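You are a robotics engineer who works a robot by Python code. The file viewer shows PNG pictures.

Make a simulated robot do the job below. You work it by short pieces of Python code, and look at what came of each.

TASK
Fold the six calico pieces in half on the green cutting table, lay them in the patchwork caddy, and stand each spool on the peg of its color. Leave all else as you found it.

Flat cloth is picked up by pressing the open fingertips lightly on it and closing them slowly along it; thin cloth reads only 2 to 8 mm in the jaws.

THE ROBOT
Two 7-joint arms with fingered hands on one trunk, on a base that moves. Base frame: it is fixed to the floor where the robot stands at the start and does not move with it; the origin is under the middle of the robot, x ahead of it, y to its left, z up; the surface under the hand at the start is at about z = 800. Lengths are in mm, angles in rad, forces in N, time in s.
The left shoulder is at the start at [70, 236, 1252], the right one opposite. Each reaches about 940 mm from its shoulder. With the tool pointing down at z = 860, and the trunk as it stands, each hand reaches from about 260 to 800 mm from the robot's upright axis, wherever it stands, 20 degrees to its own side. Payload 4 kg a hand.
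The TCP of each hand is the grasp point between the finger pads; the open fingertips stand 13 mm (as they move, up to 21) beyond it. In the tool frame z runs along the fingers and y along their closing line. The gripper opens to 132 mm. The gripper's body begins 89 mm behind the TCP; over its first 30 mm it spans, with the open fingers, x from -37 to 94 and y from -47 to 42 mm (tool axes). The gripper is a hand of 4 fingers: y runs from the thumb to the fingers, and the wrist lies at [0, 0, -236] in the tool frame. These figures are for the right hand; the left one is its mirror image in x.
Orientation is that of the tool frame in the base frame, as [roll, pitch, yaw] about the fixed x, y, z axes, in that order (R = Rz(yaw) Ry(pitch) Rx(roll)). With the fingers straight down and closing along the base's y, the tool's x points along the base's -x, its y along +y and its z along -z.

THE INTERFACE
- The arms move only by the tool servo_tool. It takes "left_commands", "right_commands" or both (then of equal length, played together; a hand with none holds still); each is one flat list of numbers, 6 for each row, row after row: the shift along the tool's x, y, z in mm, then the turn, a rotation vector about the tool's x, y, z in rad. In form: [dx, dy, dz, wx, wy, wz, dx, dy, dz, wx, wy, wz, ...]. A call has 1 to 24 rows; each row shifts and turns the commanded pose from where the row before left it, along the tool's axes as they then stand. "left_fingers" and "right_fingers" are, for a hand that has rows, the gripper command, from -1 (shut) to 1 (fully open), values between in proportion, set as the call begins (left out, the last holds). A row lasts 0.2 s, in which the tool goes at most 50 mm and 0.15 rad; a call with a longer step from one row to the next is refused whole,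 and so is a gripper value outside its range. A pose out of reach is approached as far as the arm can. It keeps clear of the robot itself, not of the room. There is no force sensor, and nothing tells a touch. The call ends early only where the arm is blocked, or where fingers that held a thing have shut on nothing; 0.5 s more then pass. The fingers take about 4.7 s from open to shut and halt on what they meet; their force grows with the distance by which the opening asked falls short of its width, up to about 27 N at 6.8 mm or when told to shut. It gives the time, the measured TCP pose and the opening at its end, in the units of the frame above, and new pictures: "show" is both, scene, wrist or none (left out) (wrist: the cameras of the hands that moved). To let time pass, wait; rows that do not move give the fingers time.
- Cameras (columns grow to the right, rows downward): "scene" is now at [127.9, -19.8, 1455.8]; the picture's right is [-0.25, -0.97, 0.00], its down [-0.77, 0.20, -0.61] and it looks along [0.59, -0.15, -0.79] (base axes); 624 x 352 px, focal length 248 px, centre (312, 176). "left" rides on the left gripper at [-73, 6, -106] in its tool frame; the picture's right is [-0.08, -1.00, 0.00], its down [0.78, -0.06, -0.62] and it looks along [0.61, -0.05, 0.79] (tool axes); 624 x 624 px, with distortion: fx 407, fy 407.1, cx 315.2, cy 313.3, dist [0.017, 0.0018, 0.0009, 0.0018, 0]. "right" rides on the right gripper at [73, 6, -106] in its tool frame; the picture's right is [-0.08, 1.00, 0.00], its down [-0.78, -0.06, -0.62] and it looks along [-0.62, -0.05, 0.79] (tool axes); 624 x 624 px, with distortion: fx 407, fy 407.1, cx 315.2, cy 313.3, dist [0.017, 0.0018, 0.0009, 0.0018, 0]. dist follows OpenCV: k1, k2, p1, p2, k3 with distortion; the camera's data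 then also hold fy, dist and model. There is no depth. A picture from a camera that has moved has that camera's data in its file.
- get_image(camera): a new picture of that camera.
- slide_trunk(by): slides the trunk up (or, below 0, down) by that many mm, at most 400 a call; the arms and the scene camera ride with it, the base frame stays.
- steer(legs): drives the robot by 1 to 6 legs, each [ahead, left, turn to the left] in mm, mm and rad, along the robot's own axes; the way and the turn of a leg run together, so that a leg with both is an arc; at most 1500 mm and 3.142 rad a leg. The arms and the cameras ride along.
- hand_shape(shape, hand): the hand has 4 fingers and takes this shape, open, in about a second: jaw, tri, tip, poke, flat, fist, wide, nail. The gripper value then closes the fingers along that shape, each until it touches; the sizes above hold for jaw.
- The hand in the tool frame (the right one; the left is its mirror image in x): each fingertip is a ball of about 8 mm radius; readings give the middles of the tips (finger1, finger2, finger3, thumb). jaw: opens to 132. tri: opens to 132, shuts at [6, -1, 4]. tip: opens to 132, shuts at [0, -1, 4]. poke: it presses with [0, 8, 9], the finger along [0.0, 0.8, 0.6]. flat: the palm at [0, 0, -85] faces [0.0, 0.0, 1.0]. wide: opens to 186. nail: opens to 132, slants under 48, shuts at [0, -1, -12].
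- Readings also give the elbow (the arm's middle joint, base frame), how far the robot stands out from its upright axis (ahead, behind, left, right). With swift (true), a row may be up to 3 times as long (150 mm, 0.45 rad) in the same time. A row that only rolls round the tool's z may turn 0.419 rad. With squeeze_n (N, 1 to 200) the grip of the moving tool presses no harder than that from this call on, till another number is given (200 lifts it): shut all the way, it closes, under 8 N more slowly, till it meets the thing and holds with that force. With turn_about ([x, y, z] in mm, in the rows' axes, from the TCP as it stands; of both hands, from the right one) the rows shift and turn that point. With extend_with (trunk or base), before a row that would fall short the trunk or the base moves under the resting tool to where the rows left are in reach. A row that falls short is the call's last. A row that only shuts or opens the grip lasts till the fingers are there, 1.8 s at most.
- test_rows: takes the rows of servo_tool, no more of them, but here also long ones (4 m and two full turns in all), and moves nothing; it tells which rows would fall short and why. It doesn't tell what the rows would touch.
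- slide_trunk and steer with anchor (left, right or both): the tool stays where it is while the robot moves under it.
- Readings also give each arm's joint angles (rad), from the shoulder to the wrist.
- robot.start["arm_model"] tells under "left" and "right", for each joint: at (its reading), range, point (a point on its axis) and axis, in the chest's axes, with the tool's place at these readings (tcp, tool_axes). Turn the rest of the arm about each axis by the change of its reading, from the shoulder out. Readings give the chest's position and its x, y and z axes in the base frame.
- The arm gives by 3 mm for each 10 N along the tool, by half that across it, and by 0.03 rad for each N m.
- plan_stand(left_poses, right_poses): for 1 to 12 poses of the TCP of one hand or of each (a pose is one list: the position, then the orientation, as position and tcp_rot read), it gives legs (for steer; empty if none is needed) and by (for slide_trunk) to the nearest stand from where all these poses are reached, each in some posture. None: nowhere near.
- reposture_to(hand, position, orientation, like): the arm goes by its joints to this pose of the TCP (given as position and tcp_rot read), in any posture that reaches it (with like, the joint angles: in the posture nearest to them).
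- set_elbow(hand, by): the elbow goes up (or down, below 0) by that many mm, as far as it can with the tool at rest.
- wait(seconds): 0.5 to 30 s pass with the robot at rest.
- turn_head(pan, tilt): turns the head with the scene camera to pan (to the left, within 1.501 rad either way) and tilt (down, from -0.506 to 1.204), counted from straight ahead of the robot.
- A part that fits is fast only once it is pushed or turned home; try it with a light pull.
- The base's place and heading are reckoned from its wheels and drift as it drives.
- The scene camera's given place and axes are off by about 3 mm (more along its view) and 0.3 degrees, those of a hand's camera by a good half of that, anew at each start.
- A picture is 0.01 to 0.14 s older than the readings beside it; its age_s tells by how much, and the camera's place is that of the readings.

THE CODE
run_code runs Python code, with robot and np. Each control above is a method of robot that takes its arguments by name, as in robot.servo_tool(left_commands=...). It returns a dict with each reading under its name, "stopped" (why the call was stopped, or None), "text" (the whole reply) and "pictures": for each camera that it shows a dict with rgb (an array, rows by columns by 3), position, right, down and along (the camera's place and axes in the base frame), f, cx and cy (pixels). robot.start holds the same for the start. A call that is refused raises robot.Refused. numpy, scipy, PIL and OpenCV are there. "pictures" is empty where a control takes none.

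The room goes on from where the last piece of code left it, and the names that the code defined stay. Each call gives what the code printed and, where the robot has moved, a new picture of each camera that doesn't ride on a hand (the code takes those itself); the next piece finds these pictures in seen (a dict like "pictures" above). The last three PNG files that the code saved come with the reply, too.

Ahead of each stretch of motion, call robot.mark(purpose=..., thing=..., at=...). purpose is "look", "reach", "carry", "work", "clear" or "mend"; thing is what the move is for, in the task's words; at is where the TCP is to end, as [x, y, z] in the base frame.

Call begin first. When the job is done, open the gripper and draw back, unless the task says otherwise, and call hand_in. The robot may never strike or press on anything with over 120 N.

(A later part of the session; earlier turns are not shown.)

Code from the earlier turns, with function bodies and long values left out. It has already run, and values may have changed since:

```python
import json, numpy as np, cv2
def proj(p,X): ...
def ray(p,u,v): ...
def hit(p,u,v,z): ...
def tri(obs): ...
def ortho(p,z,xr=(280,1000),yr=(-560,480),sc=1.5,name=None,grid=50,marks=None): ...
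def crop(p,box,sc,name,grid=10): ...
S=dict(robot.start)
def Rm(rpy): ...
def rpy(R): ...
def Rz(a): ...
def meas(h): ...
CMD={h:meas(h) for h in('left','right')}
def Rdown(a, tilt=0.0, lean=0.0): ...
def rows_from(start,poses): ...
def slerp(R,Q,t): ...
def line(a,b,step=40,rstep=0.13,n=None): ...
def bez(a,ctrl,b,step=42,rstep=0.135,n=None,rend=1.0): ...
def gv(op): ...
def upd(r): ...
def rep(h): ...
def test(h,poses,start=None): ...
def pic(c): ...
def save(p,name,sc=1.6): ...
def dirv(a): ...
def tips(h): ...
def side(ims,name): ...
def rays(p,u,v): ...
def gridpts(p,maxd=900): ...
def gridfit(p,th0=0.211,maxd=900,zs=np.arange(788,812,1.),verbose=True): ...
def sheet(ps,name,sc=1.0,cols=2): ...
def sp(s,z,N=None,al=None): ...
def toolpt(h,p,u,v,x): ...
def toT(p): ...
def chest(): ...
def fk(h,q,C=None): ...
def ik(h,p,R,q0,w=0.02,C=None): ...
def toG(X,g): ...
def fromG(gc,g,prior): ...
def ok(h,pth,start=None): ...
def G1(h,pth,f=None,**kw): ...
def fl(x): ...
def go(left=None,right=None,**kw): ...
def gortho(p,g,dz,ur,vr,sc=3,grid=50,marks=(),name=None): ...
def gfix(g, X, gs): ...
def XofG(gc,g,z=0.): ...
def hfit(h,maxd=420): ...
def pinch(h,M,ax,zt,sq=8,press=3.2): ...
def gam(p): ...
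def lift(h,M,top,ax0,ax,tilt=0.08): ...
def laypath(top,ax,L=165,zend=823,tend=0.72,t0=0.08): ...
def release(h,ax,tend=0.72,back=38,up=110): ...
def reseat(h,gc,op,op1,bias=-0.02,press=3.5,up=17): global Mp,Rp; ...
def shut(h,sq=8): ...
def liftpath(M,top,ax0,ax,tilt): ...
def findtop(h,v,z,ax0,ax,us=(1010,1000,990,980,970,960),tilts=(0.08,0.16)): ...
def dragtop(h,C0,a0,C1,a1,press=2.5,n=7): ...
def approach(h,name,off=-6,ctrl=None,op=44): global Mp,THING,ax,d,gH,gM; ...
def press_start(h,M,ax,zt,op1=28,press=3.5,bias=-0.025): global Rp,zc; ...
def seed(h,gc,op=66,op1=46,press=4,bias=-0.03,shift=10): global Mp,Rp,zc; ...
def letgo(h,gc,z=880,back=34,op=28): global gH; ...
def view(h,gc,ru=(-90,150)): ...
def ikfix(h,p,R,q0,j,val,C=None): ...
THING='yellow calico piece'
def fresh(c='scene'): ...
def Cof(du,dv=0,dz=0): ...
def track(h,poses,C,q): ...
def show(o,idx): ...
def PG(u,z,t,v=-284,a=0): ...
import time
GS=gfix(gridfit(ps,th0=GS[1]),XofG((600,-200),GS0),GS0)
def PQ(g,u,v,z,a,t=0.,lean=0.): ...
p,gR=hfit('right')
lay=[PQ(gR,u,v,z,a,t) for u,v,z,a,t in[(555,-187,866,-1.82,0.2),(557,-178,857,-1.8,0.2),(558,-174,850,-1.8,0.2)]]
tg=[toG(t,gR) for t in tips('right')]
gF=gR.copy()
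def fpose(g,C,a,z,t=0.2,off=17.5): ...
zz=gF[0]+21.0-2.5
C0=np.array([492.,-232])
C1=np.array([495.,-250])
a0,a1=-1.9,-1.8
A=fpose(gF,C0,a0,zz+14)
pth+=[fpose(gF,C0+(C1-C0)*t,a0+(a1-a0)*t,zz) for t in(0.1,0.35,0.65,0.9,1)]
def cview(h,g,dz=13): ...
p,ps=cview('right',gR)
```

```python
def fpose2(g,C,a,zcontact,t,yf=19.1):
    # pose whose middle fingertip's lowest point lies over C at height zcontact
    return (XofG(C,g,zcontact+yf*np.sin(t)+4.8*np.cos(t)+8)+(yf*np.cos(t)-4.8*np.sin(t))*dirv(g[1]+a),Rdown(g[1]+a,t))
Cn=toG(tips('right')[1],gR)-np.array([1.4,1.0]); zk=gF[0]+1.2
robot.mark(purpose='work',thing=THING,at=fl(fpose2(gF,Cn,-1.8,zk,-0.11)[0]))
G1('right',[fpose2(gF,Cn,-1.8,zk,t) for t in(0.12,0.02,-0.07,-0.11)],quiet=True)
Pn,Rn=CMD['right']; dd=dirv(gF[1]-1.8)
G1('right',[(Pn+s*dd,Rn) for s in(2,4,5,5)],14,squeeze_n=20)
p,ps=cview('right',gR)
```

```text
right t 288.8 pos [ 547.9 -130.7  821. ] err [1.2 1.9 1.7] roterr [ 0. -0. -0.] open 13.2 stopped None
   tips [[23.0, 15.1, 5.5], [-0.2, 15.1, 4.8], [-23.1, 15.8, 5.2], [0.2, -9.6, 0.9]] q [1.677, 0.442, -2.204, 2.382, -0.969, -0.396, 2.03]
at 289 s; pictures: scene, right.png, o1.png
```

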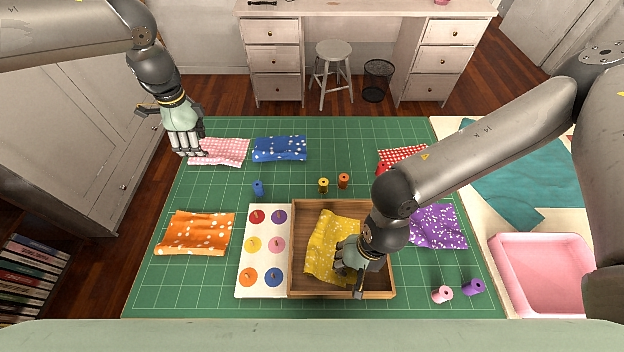

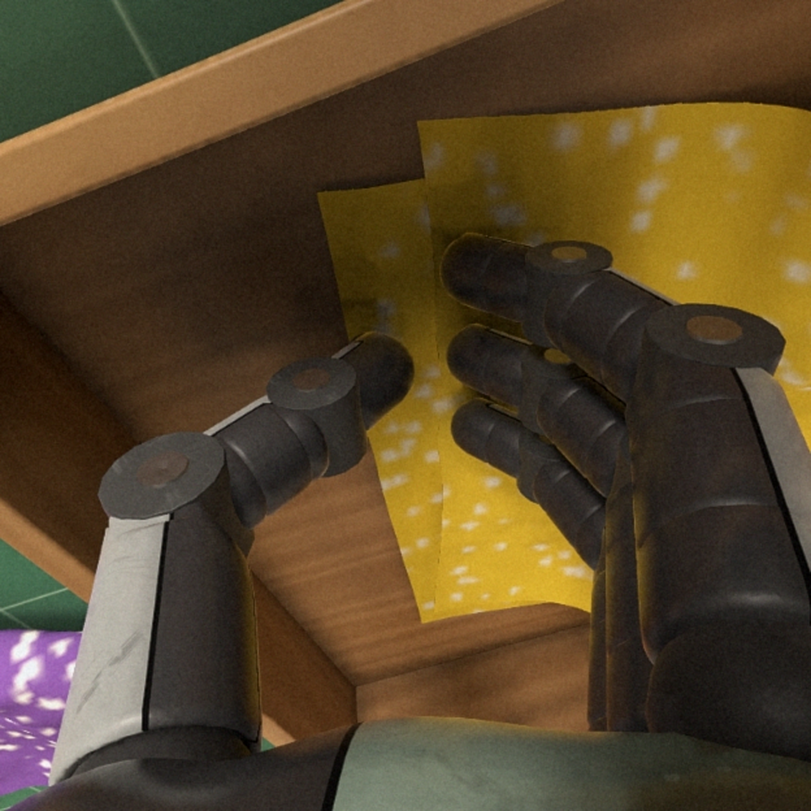

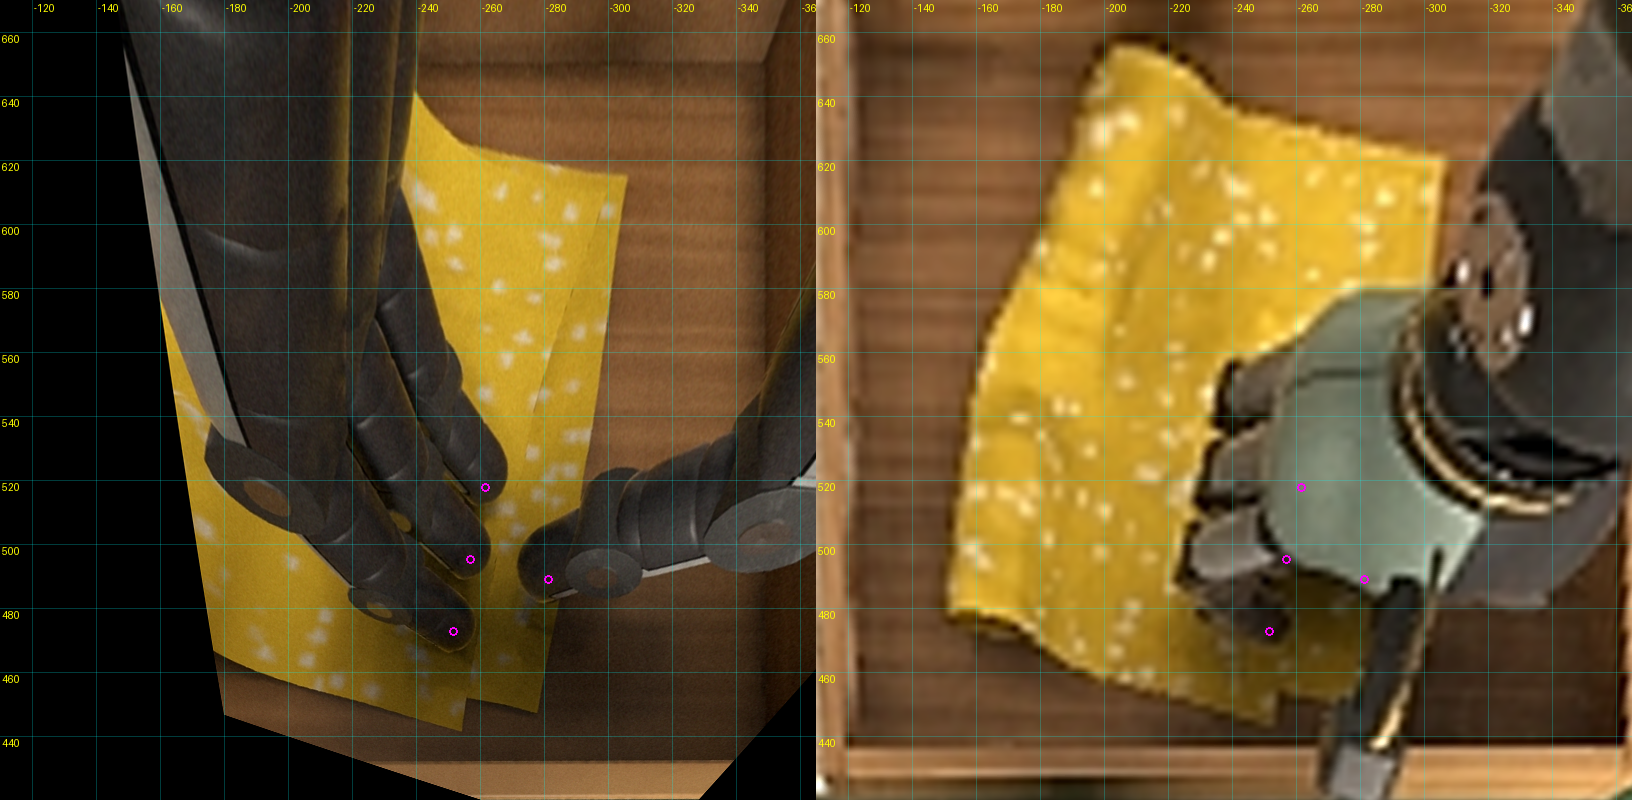

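```python
THING='purple calico piece'; h='right'
c0,R0=CMD[h]
B=PQ(gR,556,-500,872,0.0,0.0)
robot.mark(purpose='reach',thing=THING,at=fl(B[0]))
pth=[(c0+[0,0,9],R0),(c0+[0,0,28],R0)]
pth+=bez(pth[-1],[c0+[0,0,115],XofG((530,-380),gR,925),B[0]+[0,0,55]],B,step=30,rstep=0.135)
print([(toG(a,gR).round().tolist(),round(a[2])) for a,_ in pth])
o=track(h,pth,chest(),np.array(S['right_joint angles'])); show(o,[0,4,8,len(pth)-1])
assert ok(h,pth)
go(right=pth[:2],quiet=True); go(right=pth[2:],rf=44)
p,gH=hfit(h); view(h,(580,-500),(-90,130))
```

```text
[([490.0, -274.0], 828), ([490.0, -274.0], 847), ([491.0, -276.0], 868), ([494.0, -286.0], 886), ([499.0, -301.0], 900), ([505.0, -319.0], 909), ([511.0, -338.0], 915), ([518.0, -358.0], 918), ([524.0, -378.0], 919), ([529.0, -398.0], 920), ([535.0, -418.0], 918), ([541.0, -438.0], 916), ([546.0, -458.0], 911), ([551.0, -477.0], 904), ([554.0, -493.0], 891), ([556.0, -500.0], 872)]
   0 [ 1.69  0.46 -2.2   2.39 -0.97 -0.37  2.02] 0.0 0.0 elbow [ 583. -535.] 1273
   4 [ 1.91  0.58 -2.13  2.5  -1.03 -0.14  1.66] 0.0 0.0 elbow [ 553. -574.] 1338
   8 [ 2.04  0.85 -2.22  2.49 -1.1  -0.01  0.87] 0.0 0.0 elbow [ 490. -650.] 1347
   15 [ 2.06  1.14 -2.43  2.29 -1.13 -0.1  -0.52] 0.0 0.0 elbow [ 417. -712.] 1308
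right t 294.1 pos [ 661.  -339.4  871. ] err [ 0.9 -0.1 -1. ] roterr [ 0. -0. -0.] open 43.5 stopped None
   tips [[23.1, 28.7, 5.2], [-0.3, 30.0, 4.7], [-23.2, 29.7, 4.5], [0.2, -31.1, 4.0]] q [1.915, 1.196, -2.234, 2.293, -1.227, -0.131, -0.522]
n 3231 z,th,u0,v0 [797.39   0.22  11.26 -24.52] med res 0.42
at 294 s; pictures: scene, o1.png, right.png
```

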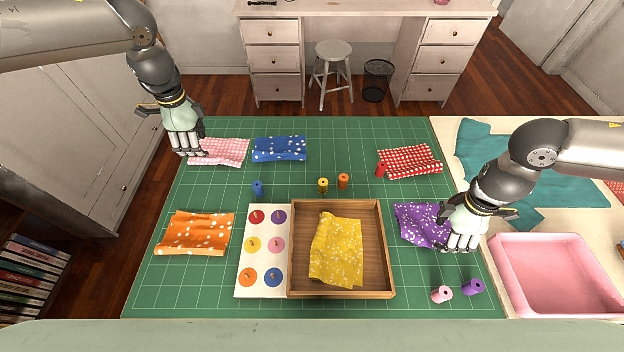

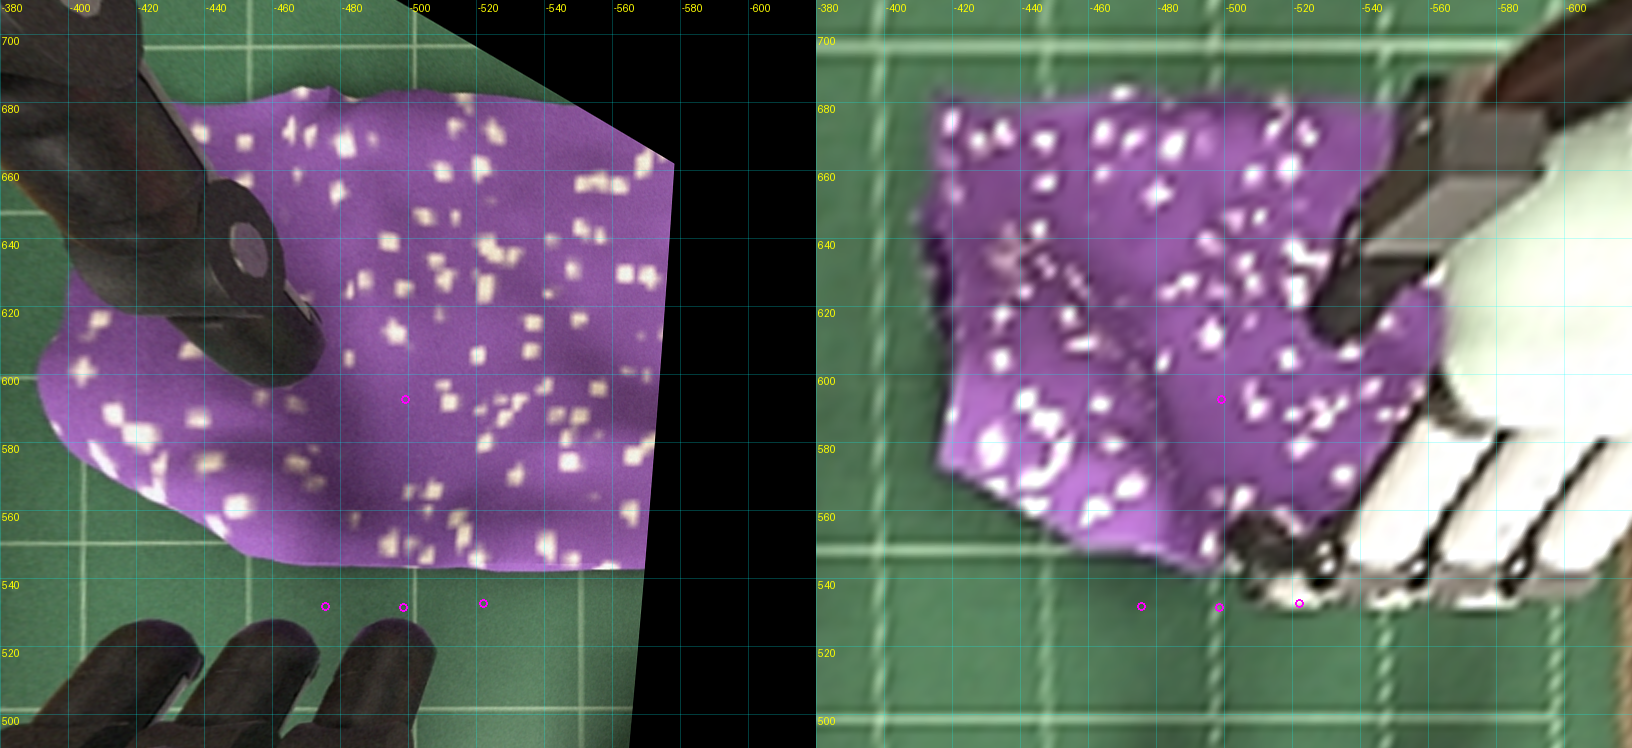

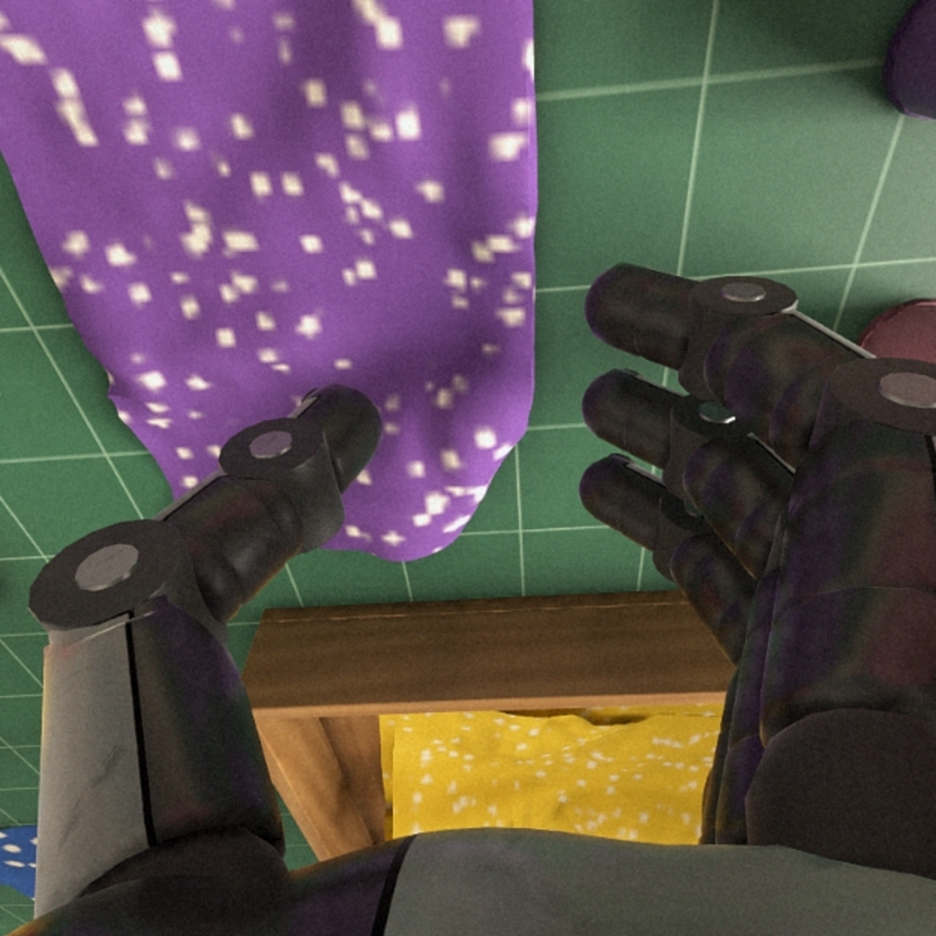

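```python
ax=gH[1]; d=dirv(ax); Mp=XofG((566,-502),gH); Rp=Rdown(ax,0.02); zc=gH[0]+16.5
robot.mark(purpose='reach',thing=THING,at=fl(Mp+[0,0,zc-3]))
G1(h,[(CMD[h][0]*[.5,.5,0]+Mp*.5+[0,0,zc+40],Rp)]+[(Mp+[0,0,zc+z],Rp) for z in(22,10,2,-3)],50,squeeze_n=20)
im0=pic(h)
robot.mark(purpose='work',thing=THING,at=fl(Mp-14*d+[0,0,zc-3]))
G1(h,[(Mp-s*d+[0,0,zc-3],Rp) for s in(3,6,9,12,14,14)],18); Mp=Mp-14*d
im1=pic(h); sheet([im0,im1],'right.png',1.3); print([np.r_[toG(t,gH),t[2]-gH[0]] for t in tips(h)])
ps=pic('scene'); tg=[toG(t,gH) for t in tips(h)]
side([gortho(im1,gH,5,(500,710),(-620,-380),3.4,marks=tg,grid=20),gortho(ps,GS,5,(500,710),(-620,-380),3.4,marks=tg,grid=20)],'o1.png')
```

```text
right t 295.4 pos [ 666.9 -341.1  813.8] err [0.7 0.2 2.9] roterr [-0.    0.01  0.  ] open 50.0 stopped None
   tips [[22.8, 32.1, 5.0], [-0.1, 32.9, 5.3], [-23.1, 32.6, 5.2], [-0.2, -34.2, 3.4]] q [1.67, 1.176, -2.152, 2.185, -1.131, -0.255, -0.616]
right t 297.0 pos [ 652.9 -344.   811.2] err [0.4 0.3 0.3] roterr [ 0.    0.01 -0.  ] open 14.2 stopped None
   tips [[22.7, 10.5, 2.1], [0.8, 13.2, 3.0], [-22.1, 7.7, 2.3], [-0.6, -4.2, -3.2]] q [1.658, 1.206, -2.159, 2.225, -1.127, -0.284, -0.613]
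[array([ 541.93, -524.48,   11.52]), array([ 539.26, -502.58,   10.63]), array([ 544.77, -479.68,   11.45]), array([ 556.58, -501.21,   17.06])]
at 298 s; pictures: scene, right.png, o1.png
```

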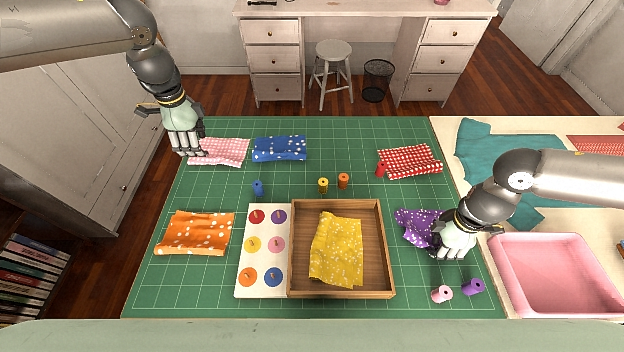

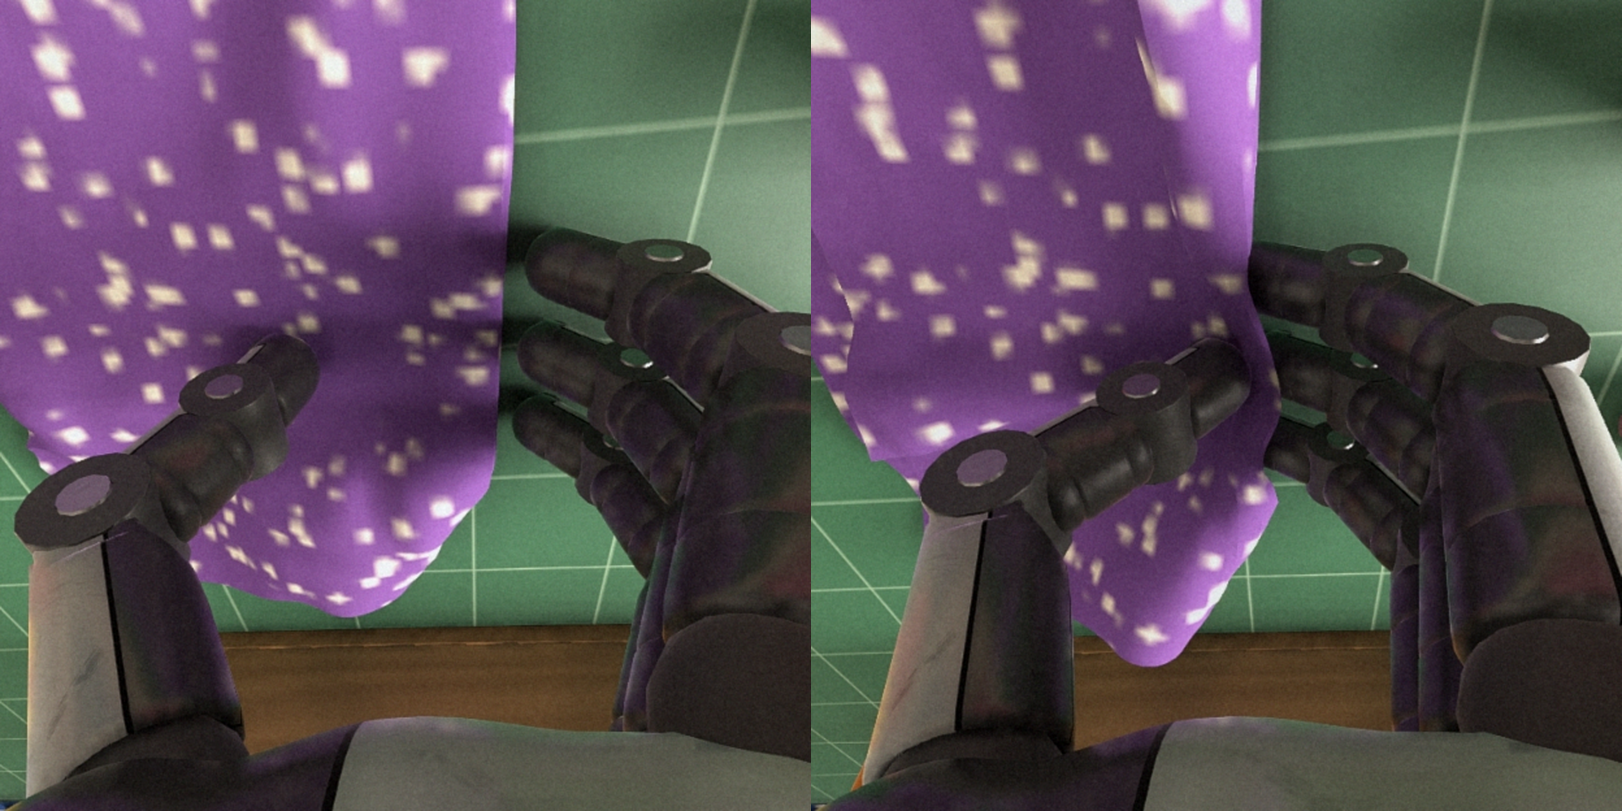

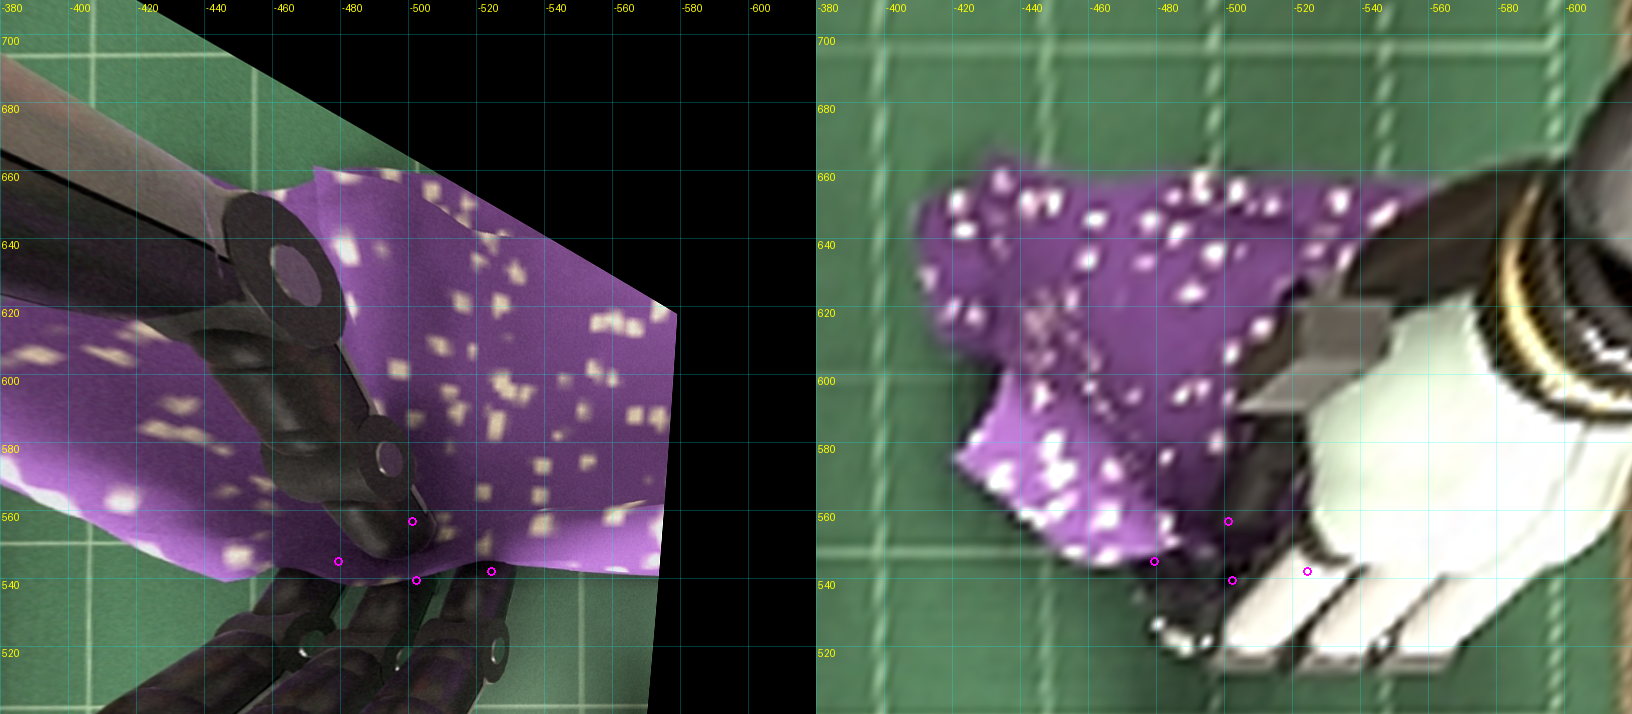

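```python
shut(h)
im0=pic(h)
T=XofG((590,-495),gH,965)
robot.mark(purpose='carry',thing=THING,at=fl(T))
pth=[(Mp+[0,0,zc+8],Rp),(Mp+2*d+[0,0,zc+22],Rp)]; pth+=bez(pth[-1],[Mp+25*d+[0,0,890]],(T,Rdown(ax,0.0)),n=5)
G1(h,pth); time.sleep(0.5)
p=pic(h); ps=pic('scene'); sheet([im0,p],'right.png',1.3); crop(ps,(380,150,520,300),6,'c.png')
```

```text
right t 299.1 pos [ 653.7 -344.2  813.6] err [ 1.2  0.1 -0.6] roterr [ 0.  0. -0.] open 4.5 stopped None
   tips [[23.5, 8.5, 4.0], [-0.2, 10.8, 5.7], [-22.6, 6.7, 3.8], [0.0, -5.9, 0.9]] q [1.665, 1.211, -2.155, 2.231, -1.133, -0.284, -0.609]
right t 301.0 pos [ 689.1 -329.3  964.1] err [ 1.  -0.  -0.9] roterr [ 0.01 -0.   -0.  ] open 0.0 stopped None
   tips [[23.0, 4.5, 4.0], [0.1, 10.9, 5.5], [-23.3, 3.3, 3.9], [-0.1, -6.0, 1.8]] q [2.122, 1.171, -2.121, 2.288, -1.401, 0.127, -0.483]
at 302 s; pictures: scene, right.png, c.png
```

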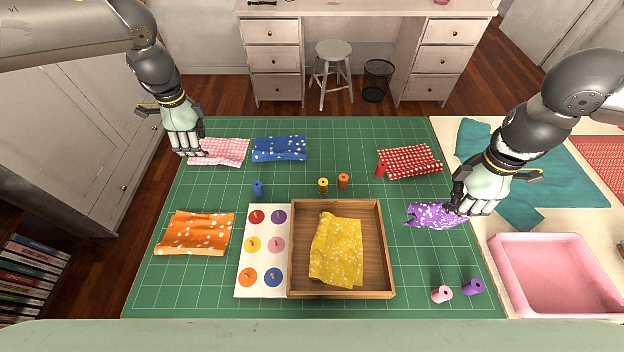

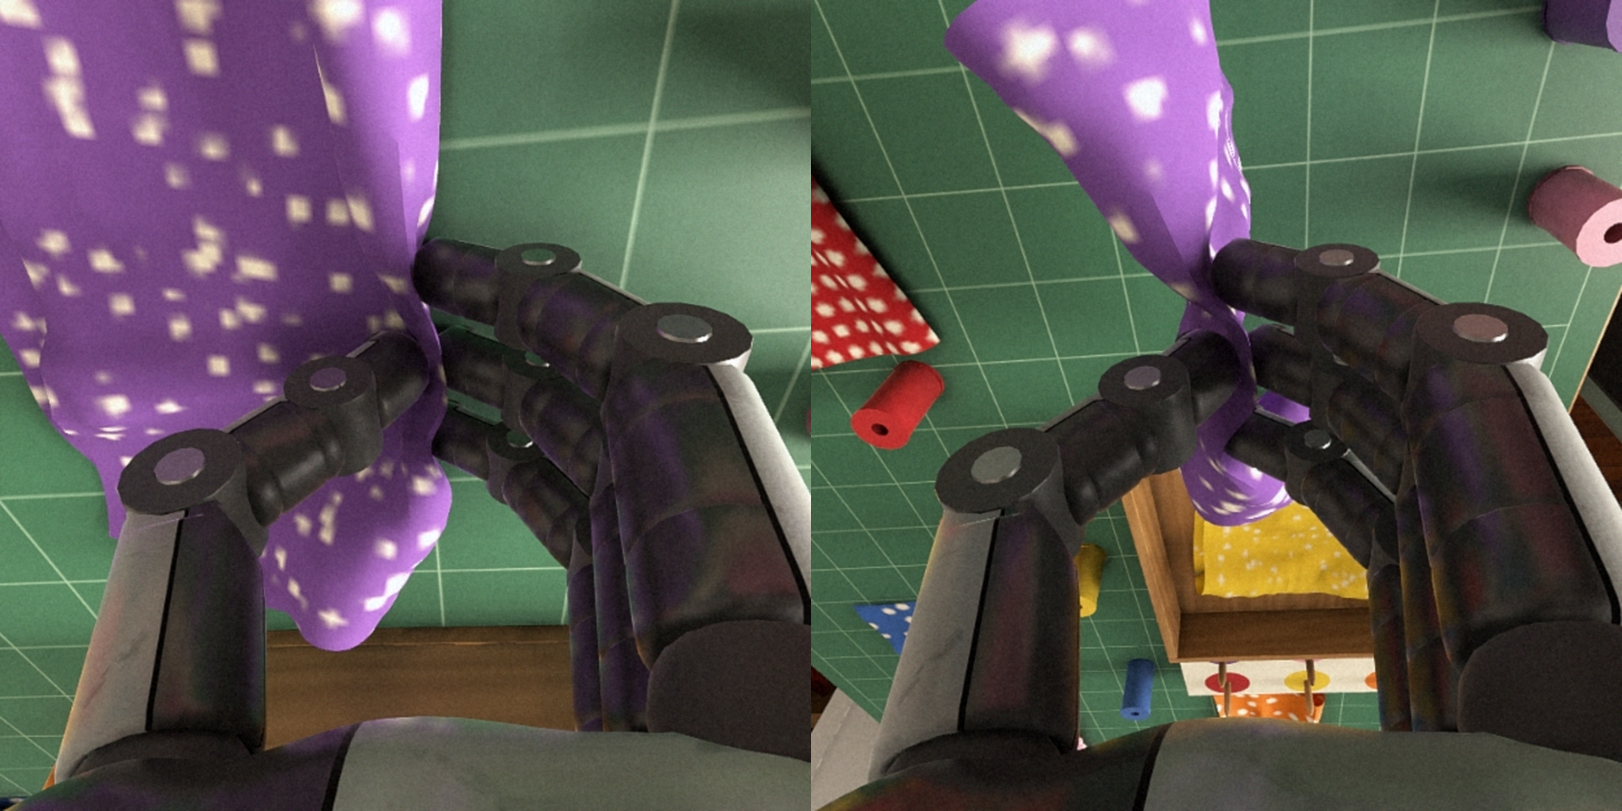

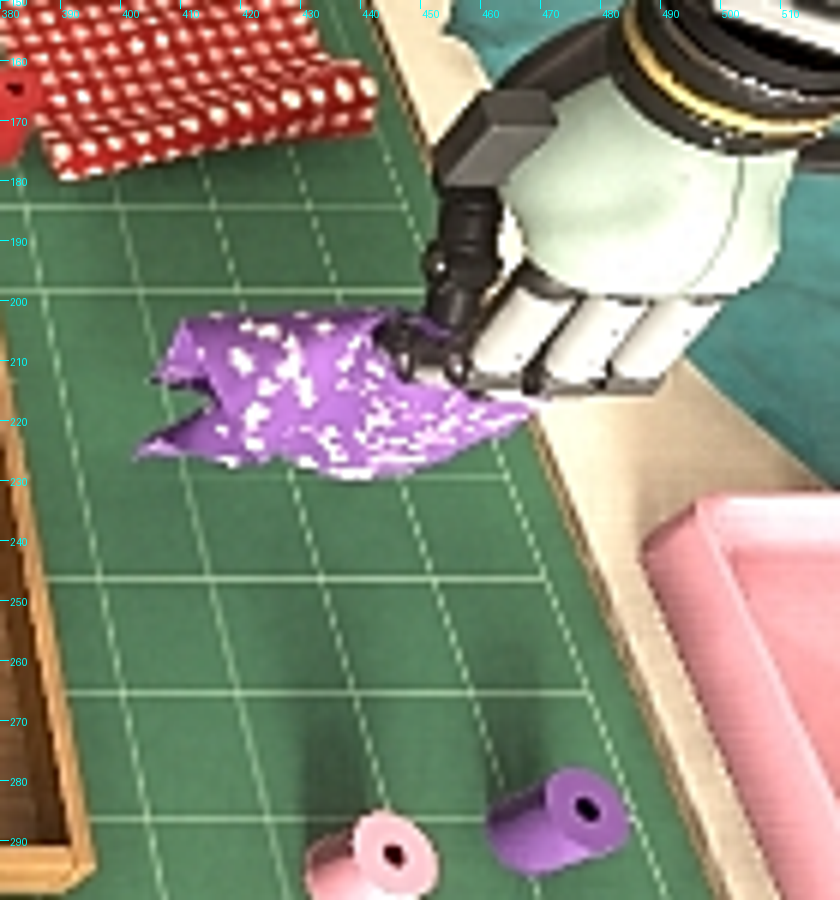

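```python
robot.mark(purpose='carry',thing=THING,at=fl(XofG((545,-312),gR,845)))
B=PQ(gR,548,-160,985,1.62)
pth=bez(CMD[h],[XofG((595,-480),gR,1012),XofG((580,-330),gR,1008),XofG((552,-170),gR,1005)],B,step=32,rstep=0.13)
print([(toG(a,gR).round().tolist(),round(a[2])) for a,_ in pth])
o=track(h,pth,chest(),np.array(S['right_joint angles'])); show(o,[0,3,6,9,len(pth)-1])
G1(h,pth); time.sleep(0.6)
p=pic(h); ps=pic('scene'); save(p,'right.png',1.3); crop(ps,(240,170,410,320),6,'c.png')
```

```text
[([588.0, -478.0], 984), ([587.0, -452.0], 993), ([586.0, -426.0], 998), ([583.0, -399.0], 1001), ([580.0, -372.0], 1003), ([577.0, -345.0], 1004), ([574.0, -318.0], 1004), ([570.0, -291.0], 1004), ([566.0, -264.0], 1003), ([562.0, -237.0], 1001), ([558.0, -211.0], 999), ([553.0, -184.0], 995), ([548.0, -160.0], 985)]
   0 [ 2.14  1.1  -2.09  2.29 -1.41  0.19 -0.55] 0.0 0.0 elbow [ 421. -705.] 1336
   3 [ 2.13  0.88 -2.01  2.34 -1.34  0.25 -0.65] 0.0 0.0 elbow [ 474. -656.] 1368
   6 [ 2.09  0.64 -1.93  2.33 -1.26  0.28 -0.77] 0.0 0.0 elbow [ 523. -590.] 1389
   9 [ 2.06  0.39 -1.86  2.25 -1.21  0.29 -0.95] 0.0 0.0 elbow [ 558. -510.] 1399
   12 [ 2.03  0.15 -1.85  2.13 -1.16  0.28 -1.2 ] 0.0 0.0 elbow [ 576. -427.] 1397
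right t 305.0 pos [580.7  -7.8 984.4] err [ 1.7  1.2 -0.6] roterr [ 0. -0.  0.] open 0.0 stopped None
   tips [[23.0, 4.5, 4.0], [0.1, 10.9, 5.5], [-23.3, 3.3, 3.9], [-0.1, -6.0, 1.8]] q [2.054, 0.136, -1.866, 2.14, -1.126, 0.279, -1.182]
at 306 s; pictures: scene, right.png, c.png
```

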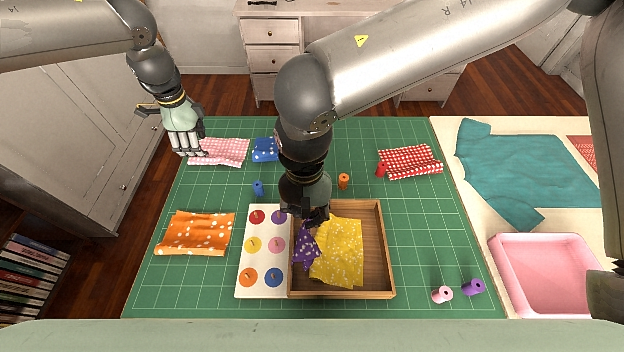

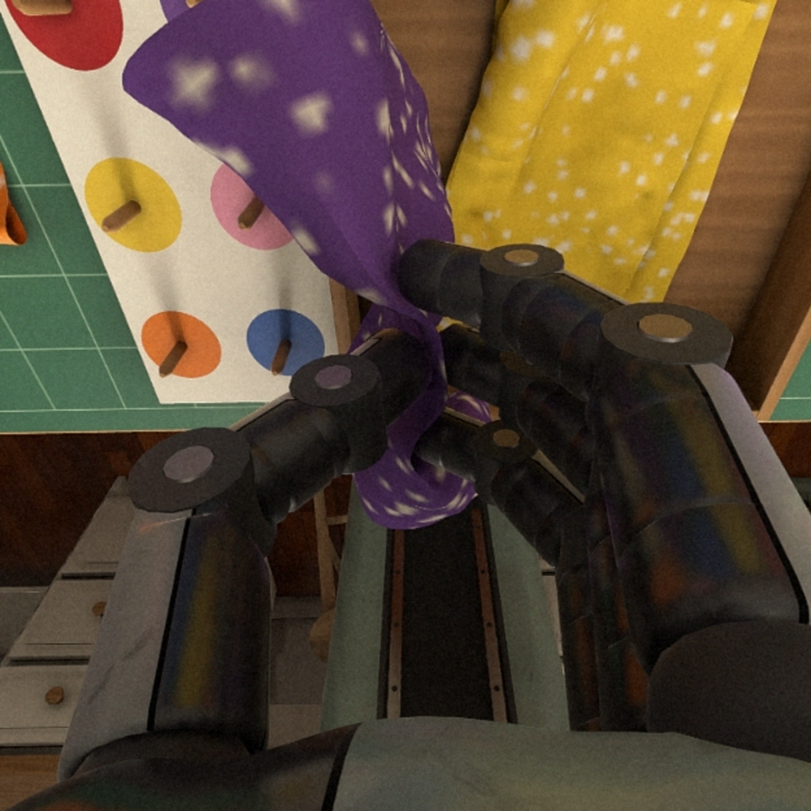

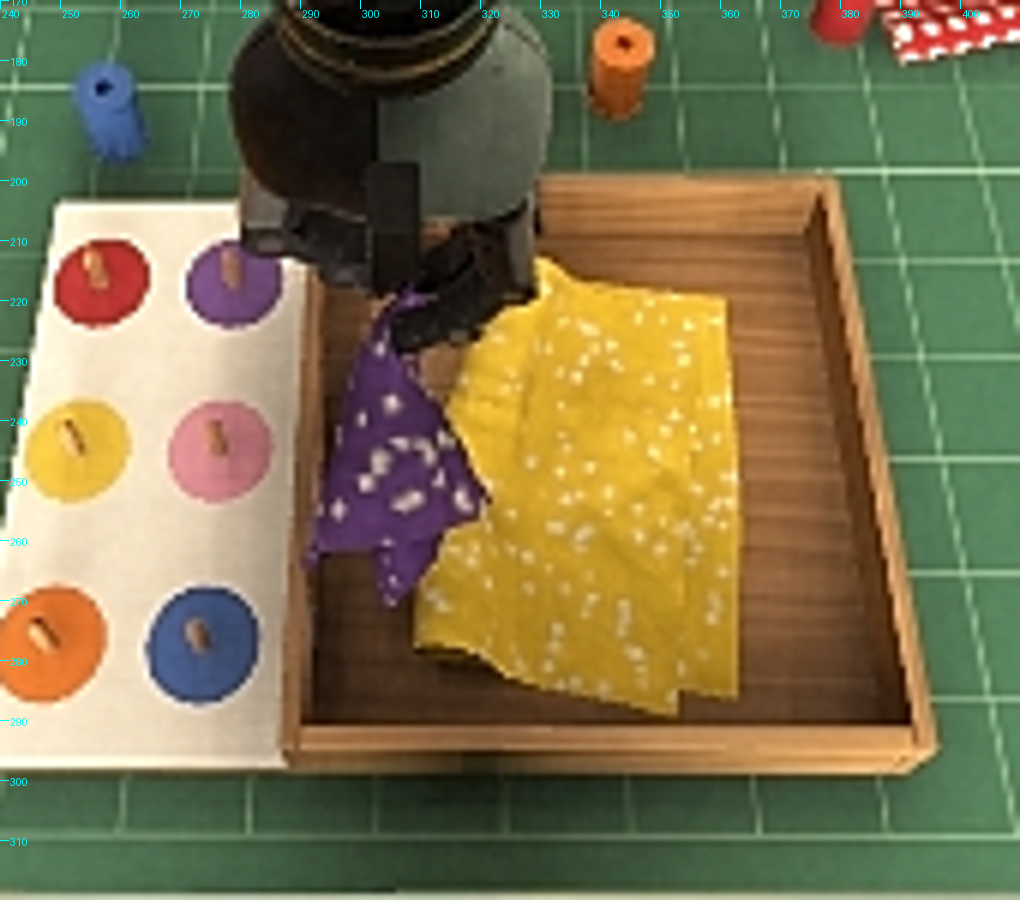

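```python
lay=[PQ(gR,546,v,z,1.62,t) for v,z,t in[(-166,970,0.0),(-180,955,0.02),(-198,942,0.05),(-218,928,0.1),(-238,914,0.15),(-257,899,0.2),(-275,884,0.26),(-290,872,0.3)]]
G1(h,lay); p,ps=cview(h,gR,18)
```

```text
right t 308.7 pos [ 606.7 -136.2  871.6] err [ 1.6  0.2 -0.4] roterr [-0. -0. -0.] open 0.0 stopped None
   tips [[23.0, 4.5, 4.0], [0.1, 10.9, 5.5], [-23.3, 3.3, 3.9], [-0.1, -6.0, 1.8]] q [1.815, 0.782, -2.19, 2.344, -0.827, -0.131, -1.752]
at 309 s; pictures: scene, right.png, o1.png
```

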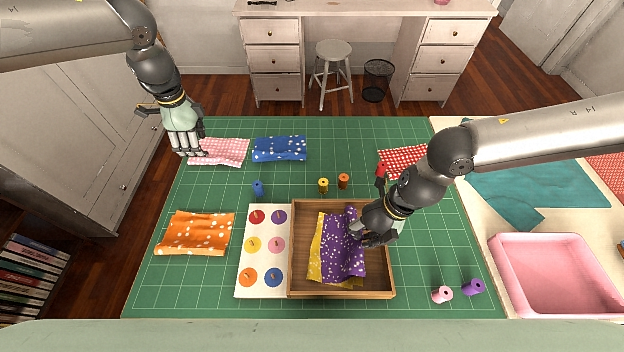

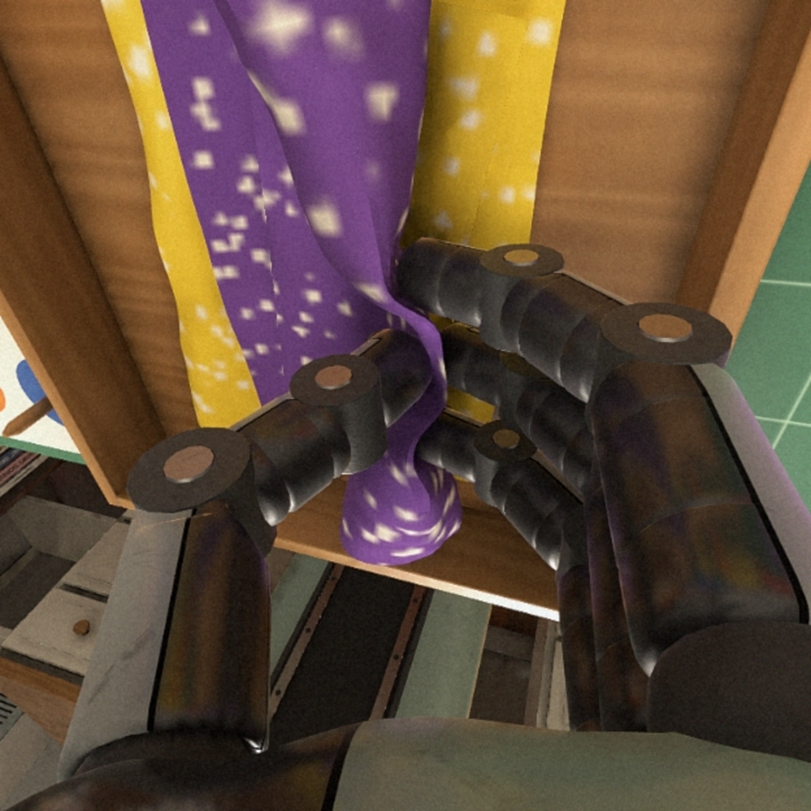

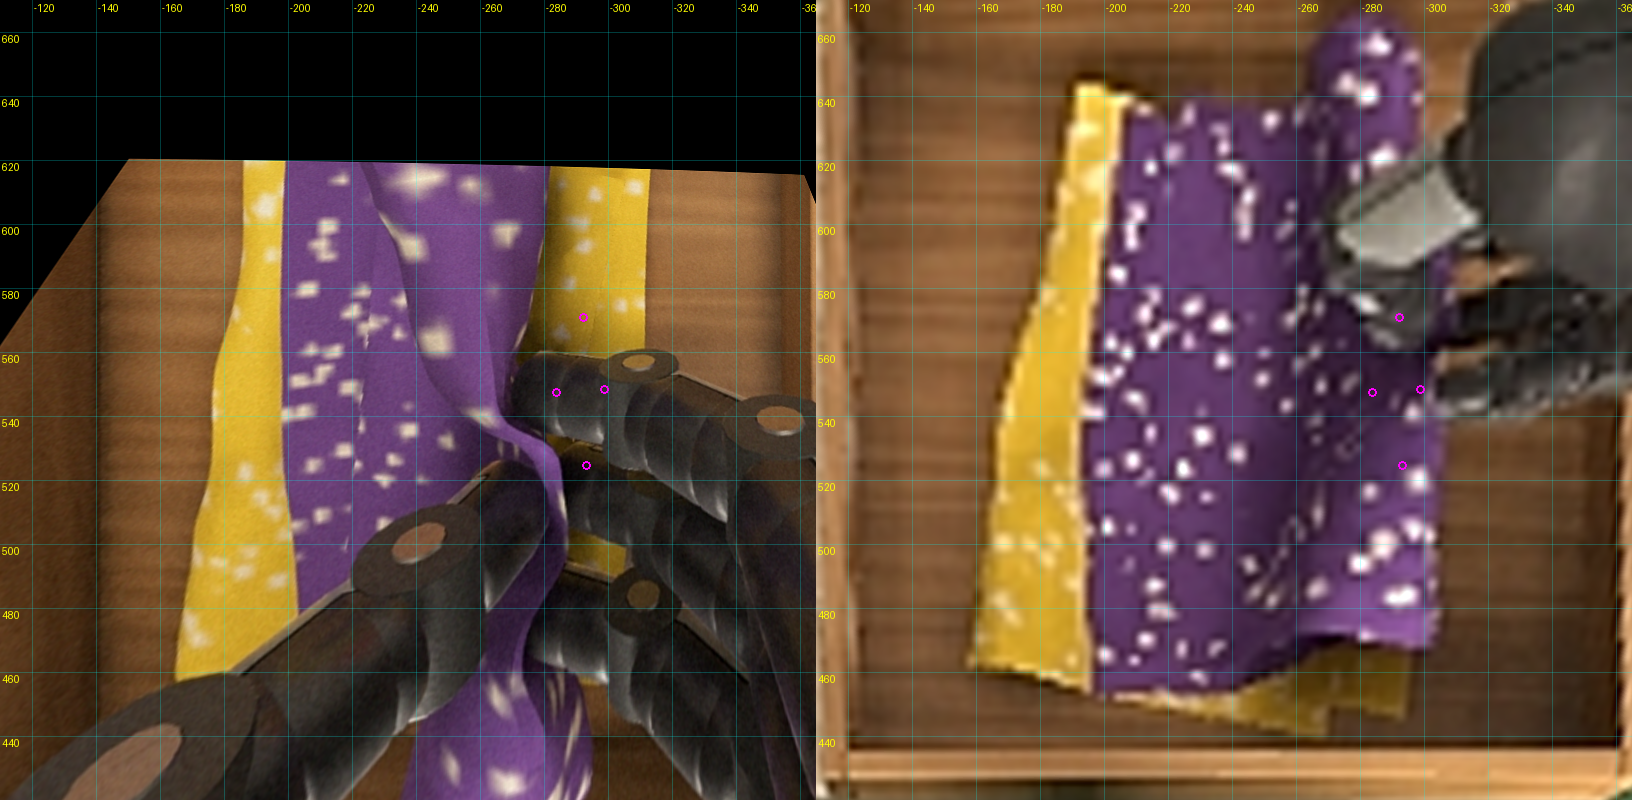

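```python
lay=[PQ(gR,546,v,z,1.6,t) for v,z,t in[(-290,863,0.31),(-288,854,0.32),(-285,847,0.33)]]
G1(h,lay); p,ps=cview(h,gR,18)
```

```text
right t 309.7 pos [ 605.5 -130.6  846.4] err [ 1.5  0.9 -0.6] roterr [ 0.    0.01 -0.01] open 0.0 stopped None
   tips [[23.0, 4.5, 4.0], [0.1, 10.9, 5.5], [-23.3, 3.3, 3.9], [-0.1, -6.0, 1.8]] q [1.733, 0.785, -2.204, 2.302, -0.764, -0.18, -1.805]
at 310 s; pictures: scene, right.png, o1.png
```

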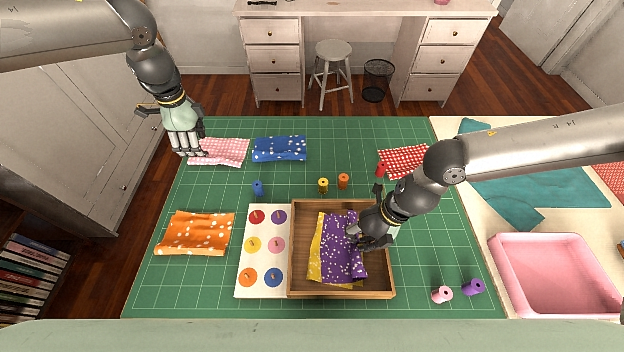

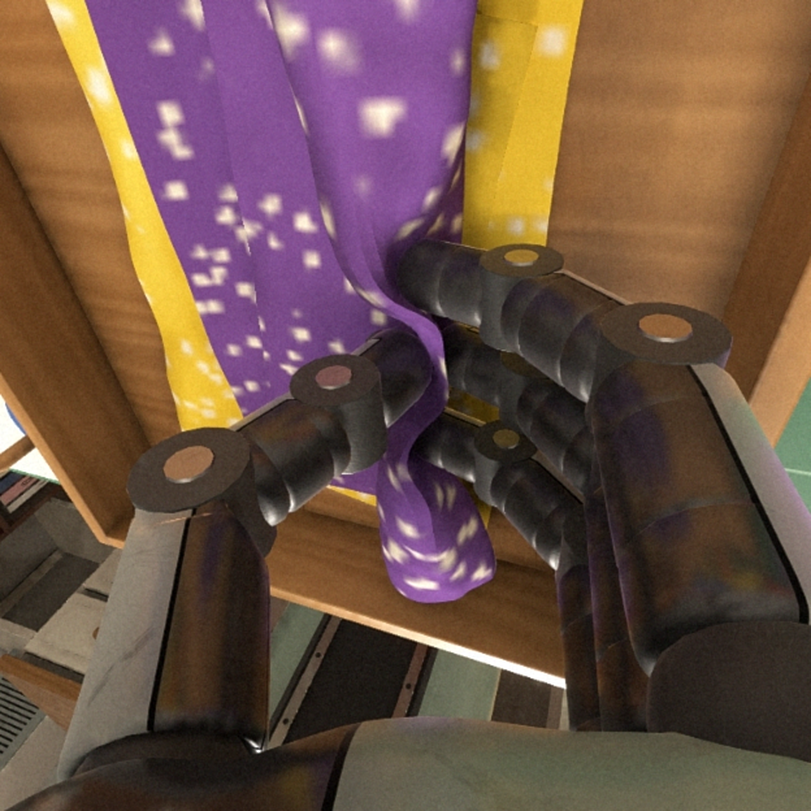

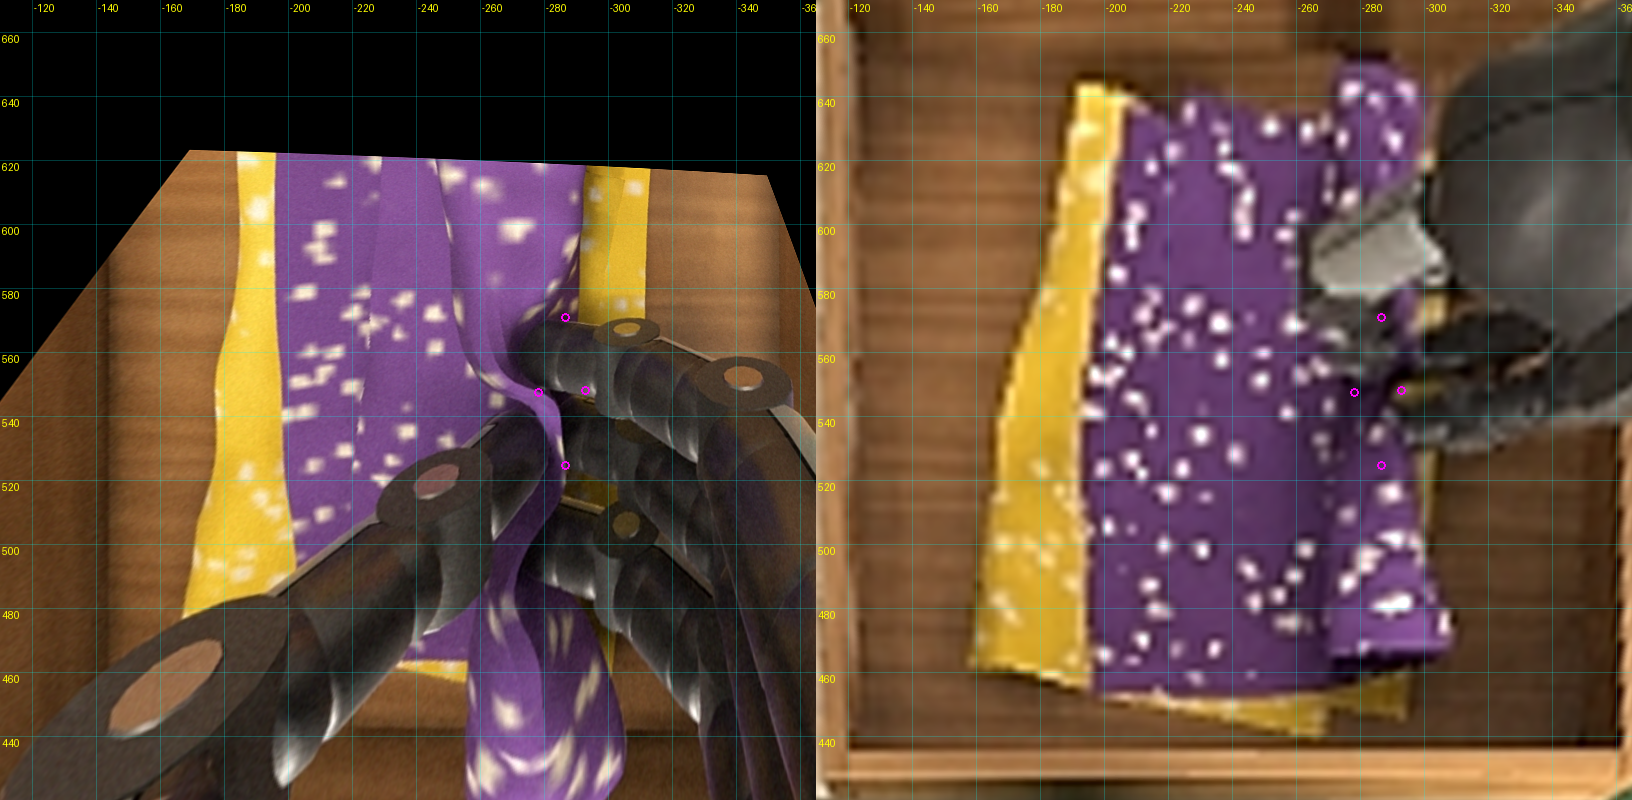

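```python
robot.mark(purpose='clear',thing=THING,at=fl(XofG((548,-225),gR,870)))
pth=[PQ(gR,546,v,z,1.6,t) for v,z,t in[(-287,850,0.33),(-292,853,0.32),(-299,860,0.29),(-302,873,0.24),(-294,887,0.18),(-272,892,0.1),(-247,886,0.04),(-226,872,0.0)]]
G1(h,pth,28); time.sleep(0.4); p,ps=cview(h,gR,18)
```

```text
right t 311.9 pos [591.8 -73.3 871.6] err [ 0.5  0.6 -0.4] roterr [0. 0. 0.] open 27.5 stopped None
   tips [[23.2, 22.0, 4.4], [-0.5, 21.5, 4.7], [-23.0, 21.9, 4.3], [-0.8, -24.3, 4.1]] q [1.775, 0.276, -2.018, 2.192, -1.138, -0.061, -1.3]
at 312 s; pictures: scene, right.png, o1.png
```

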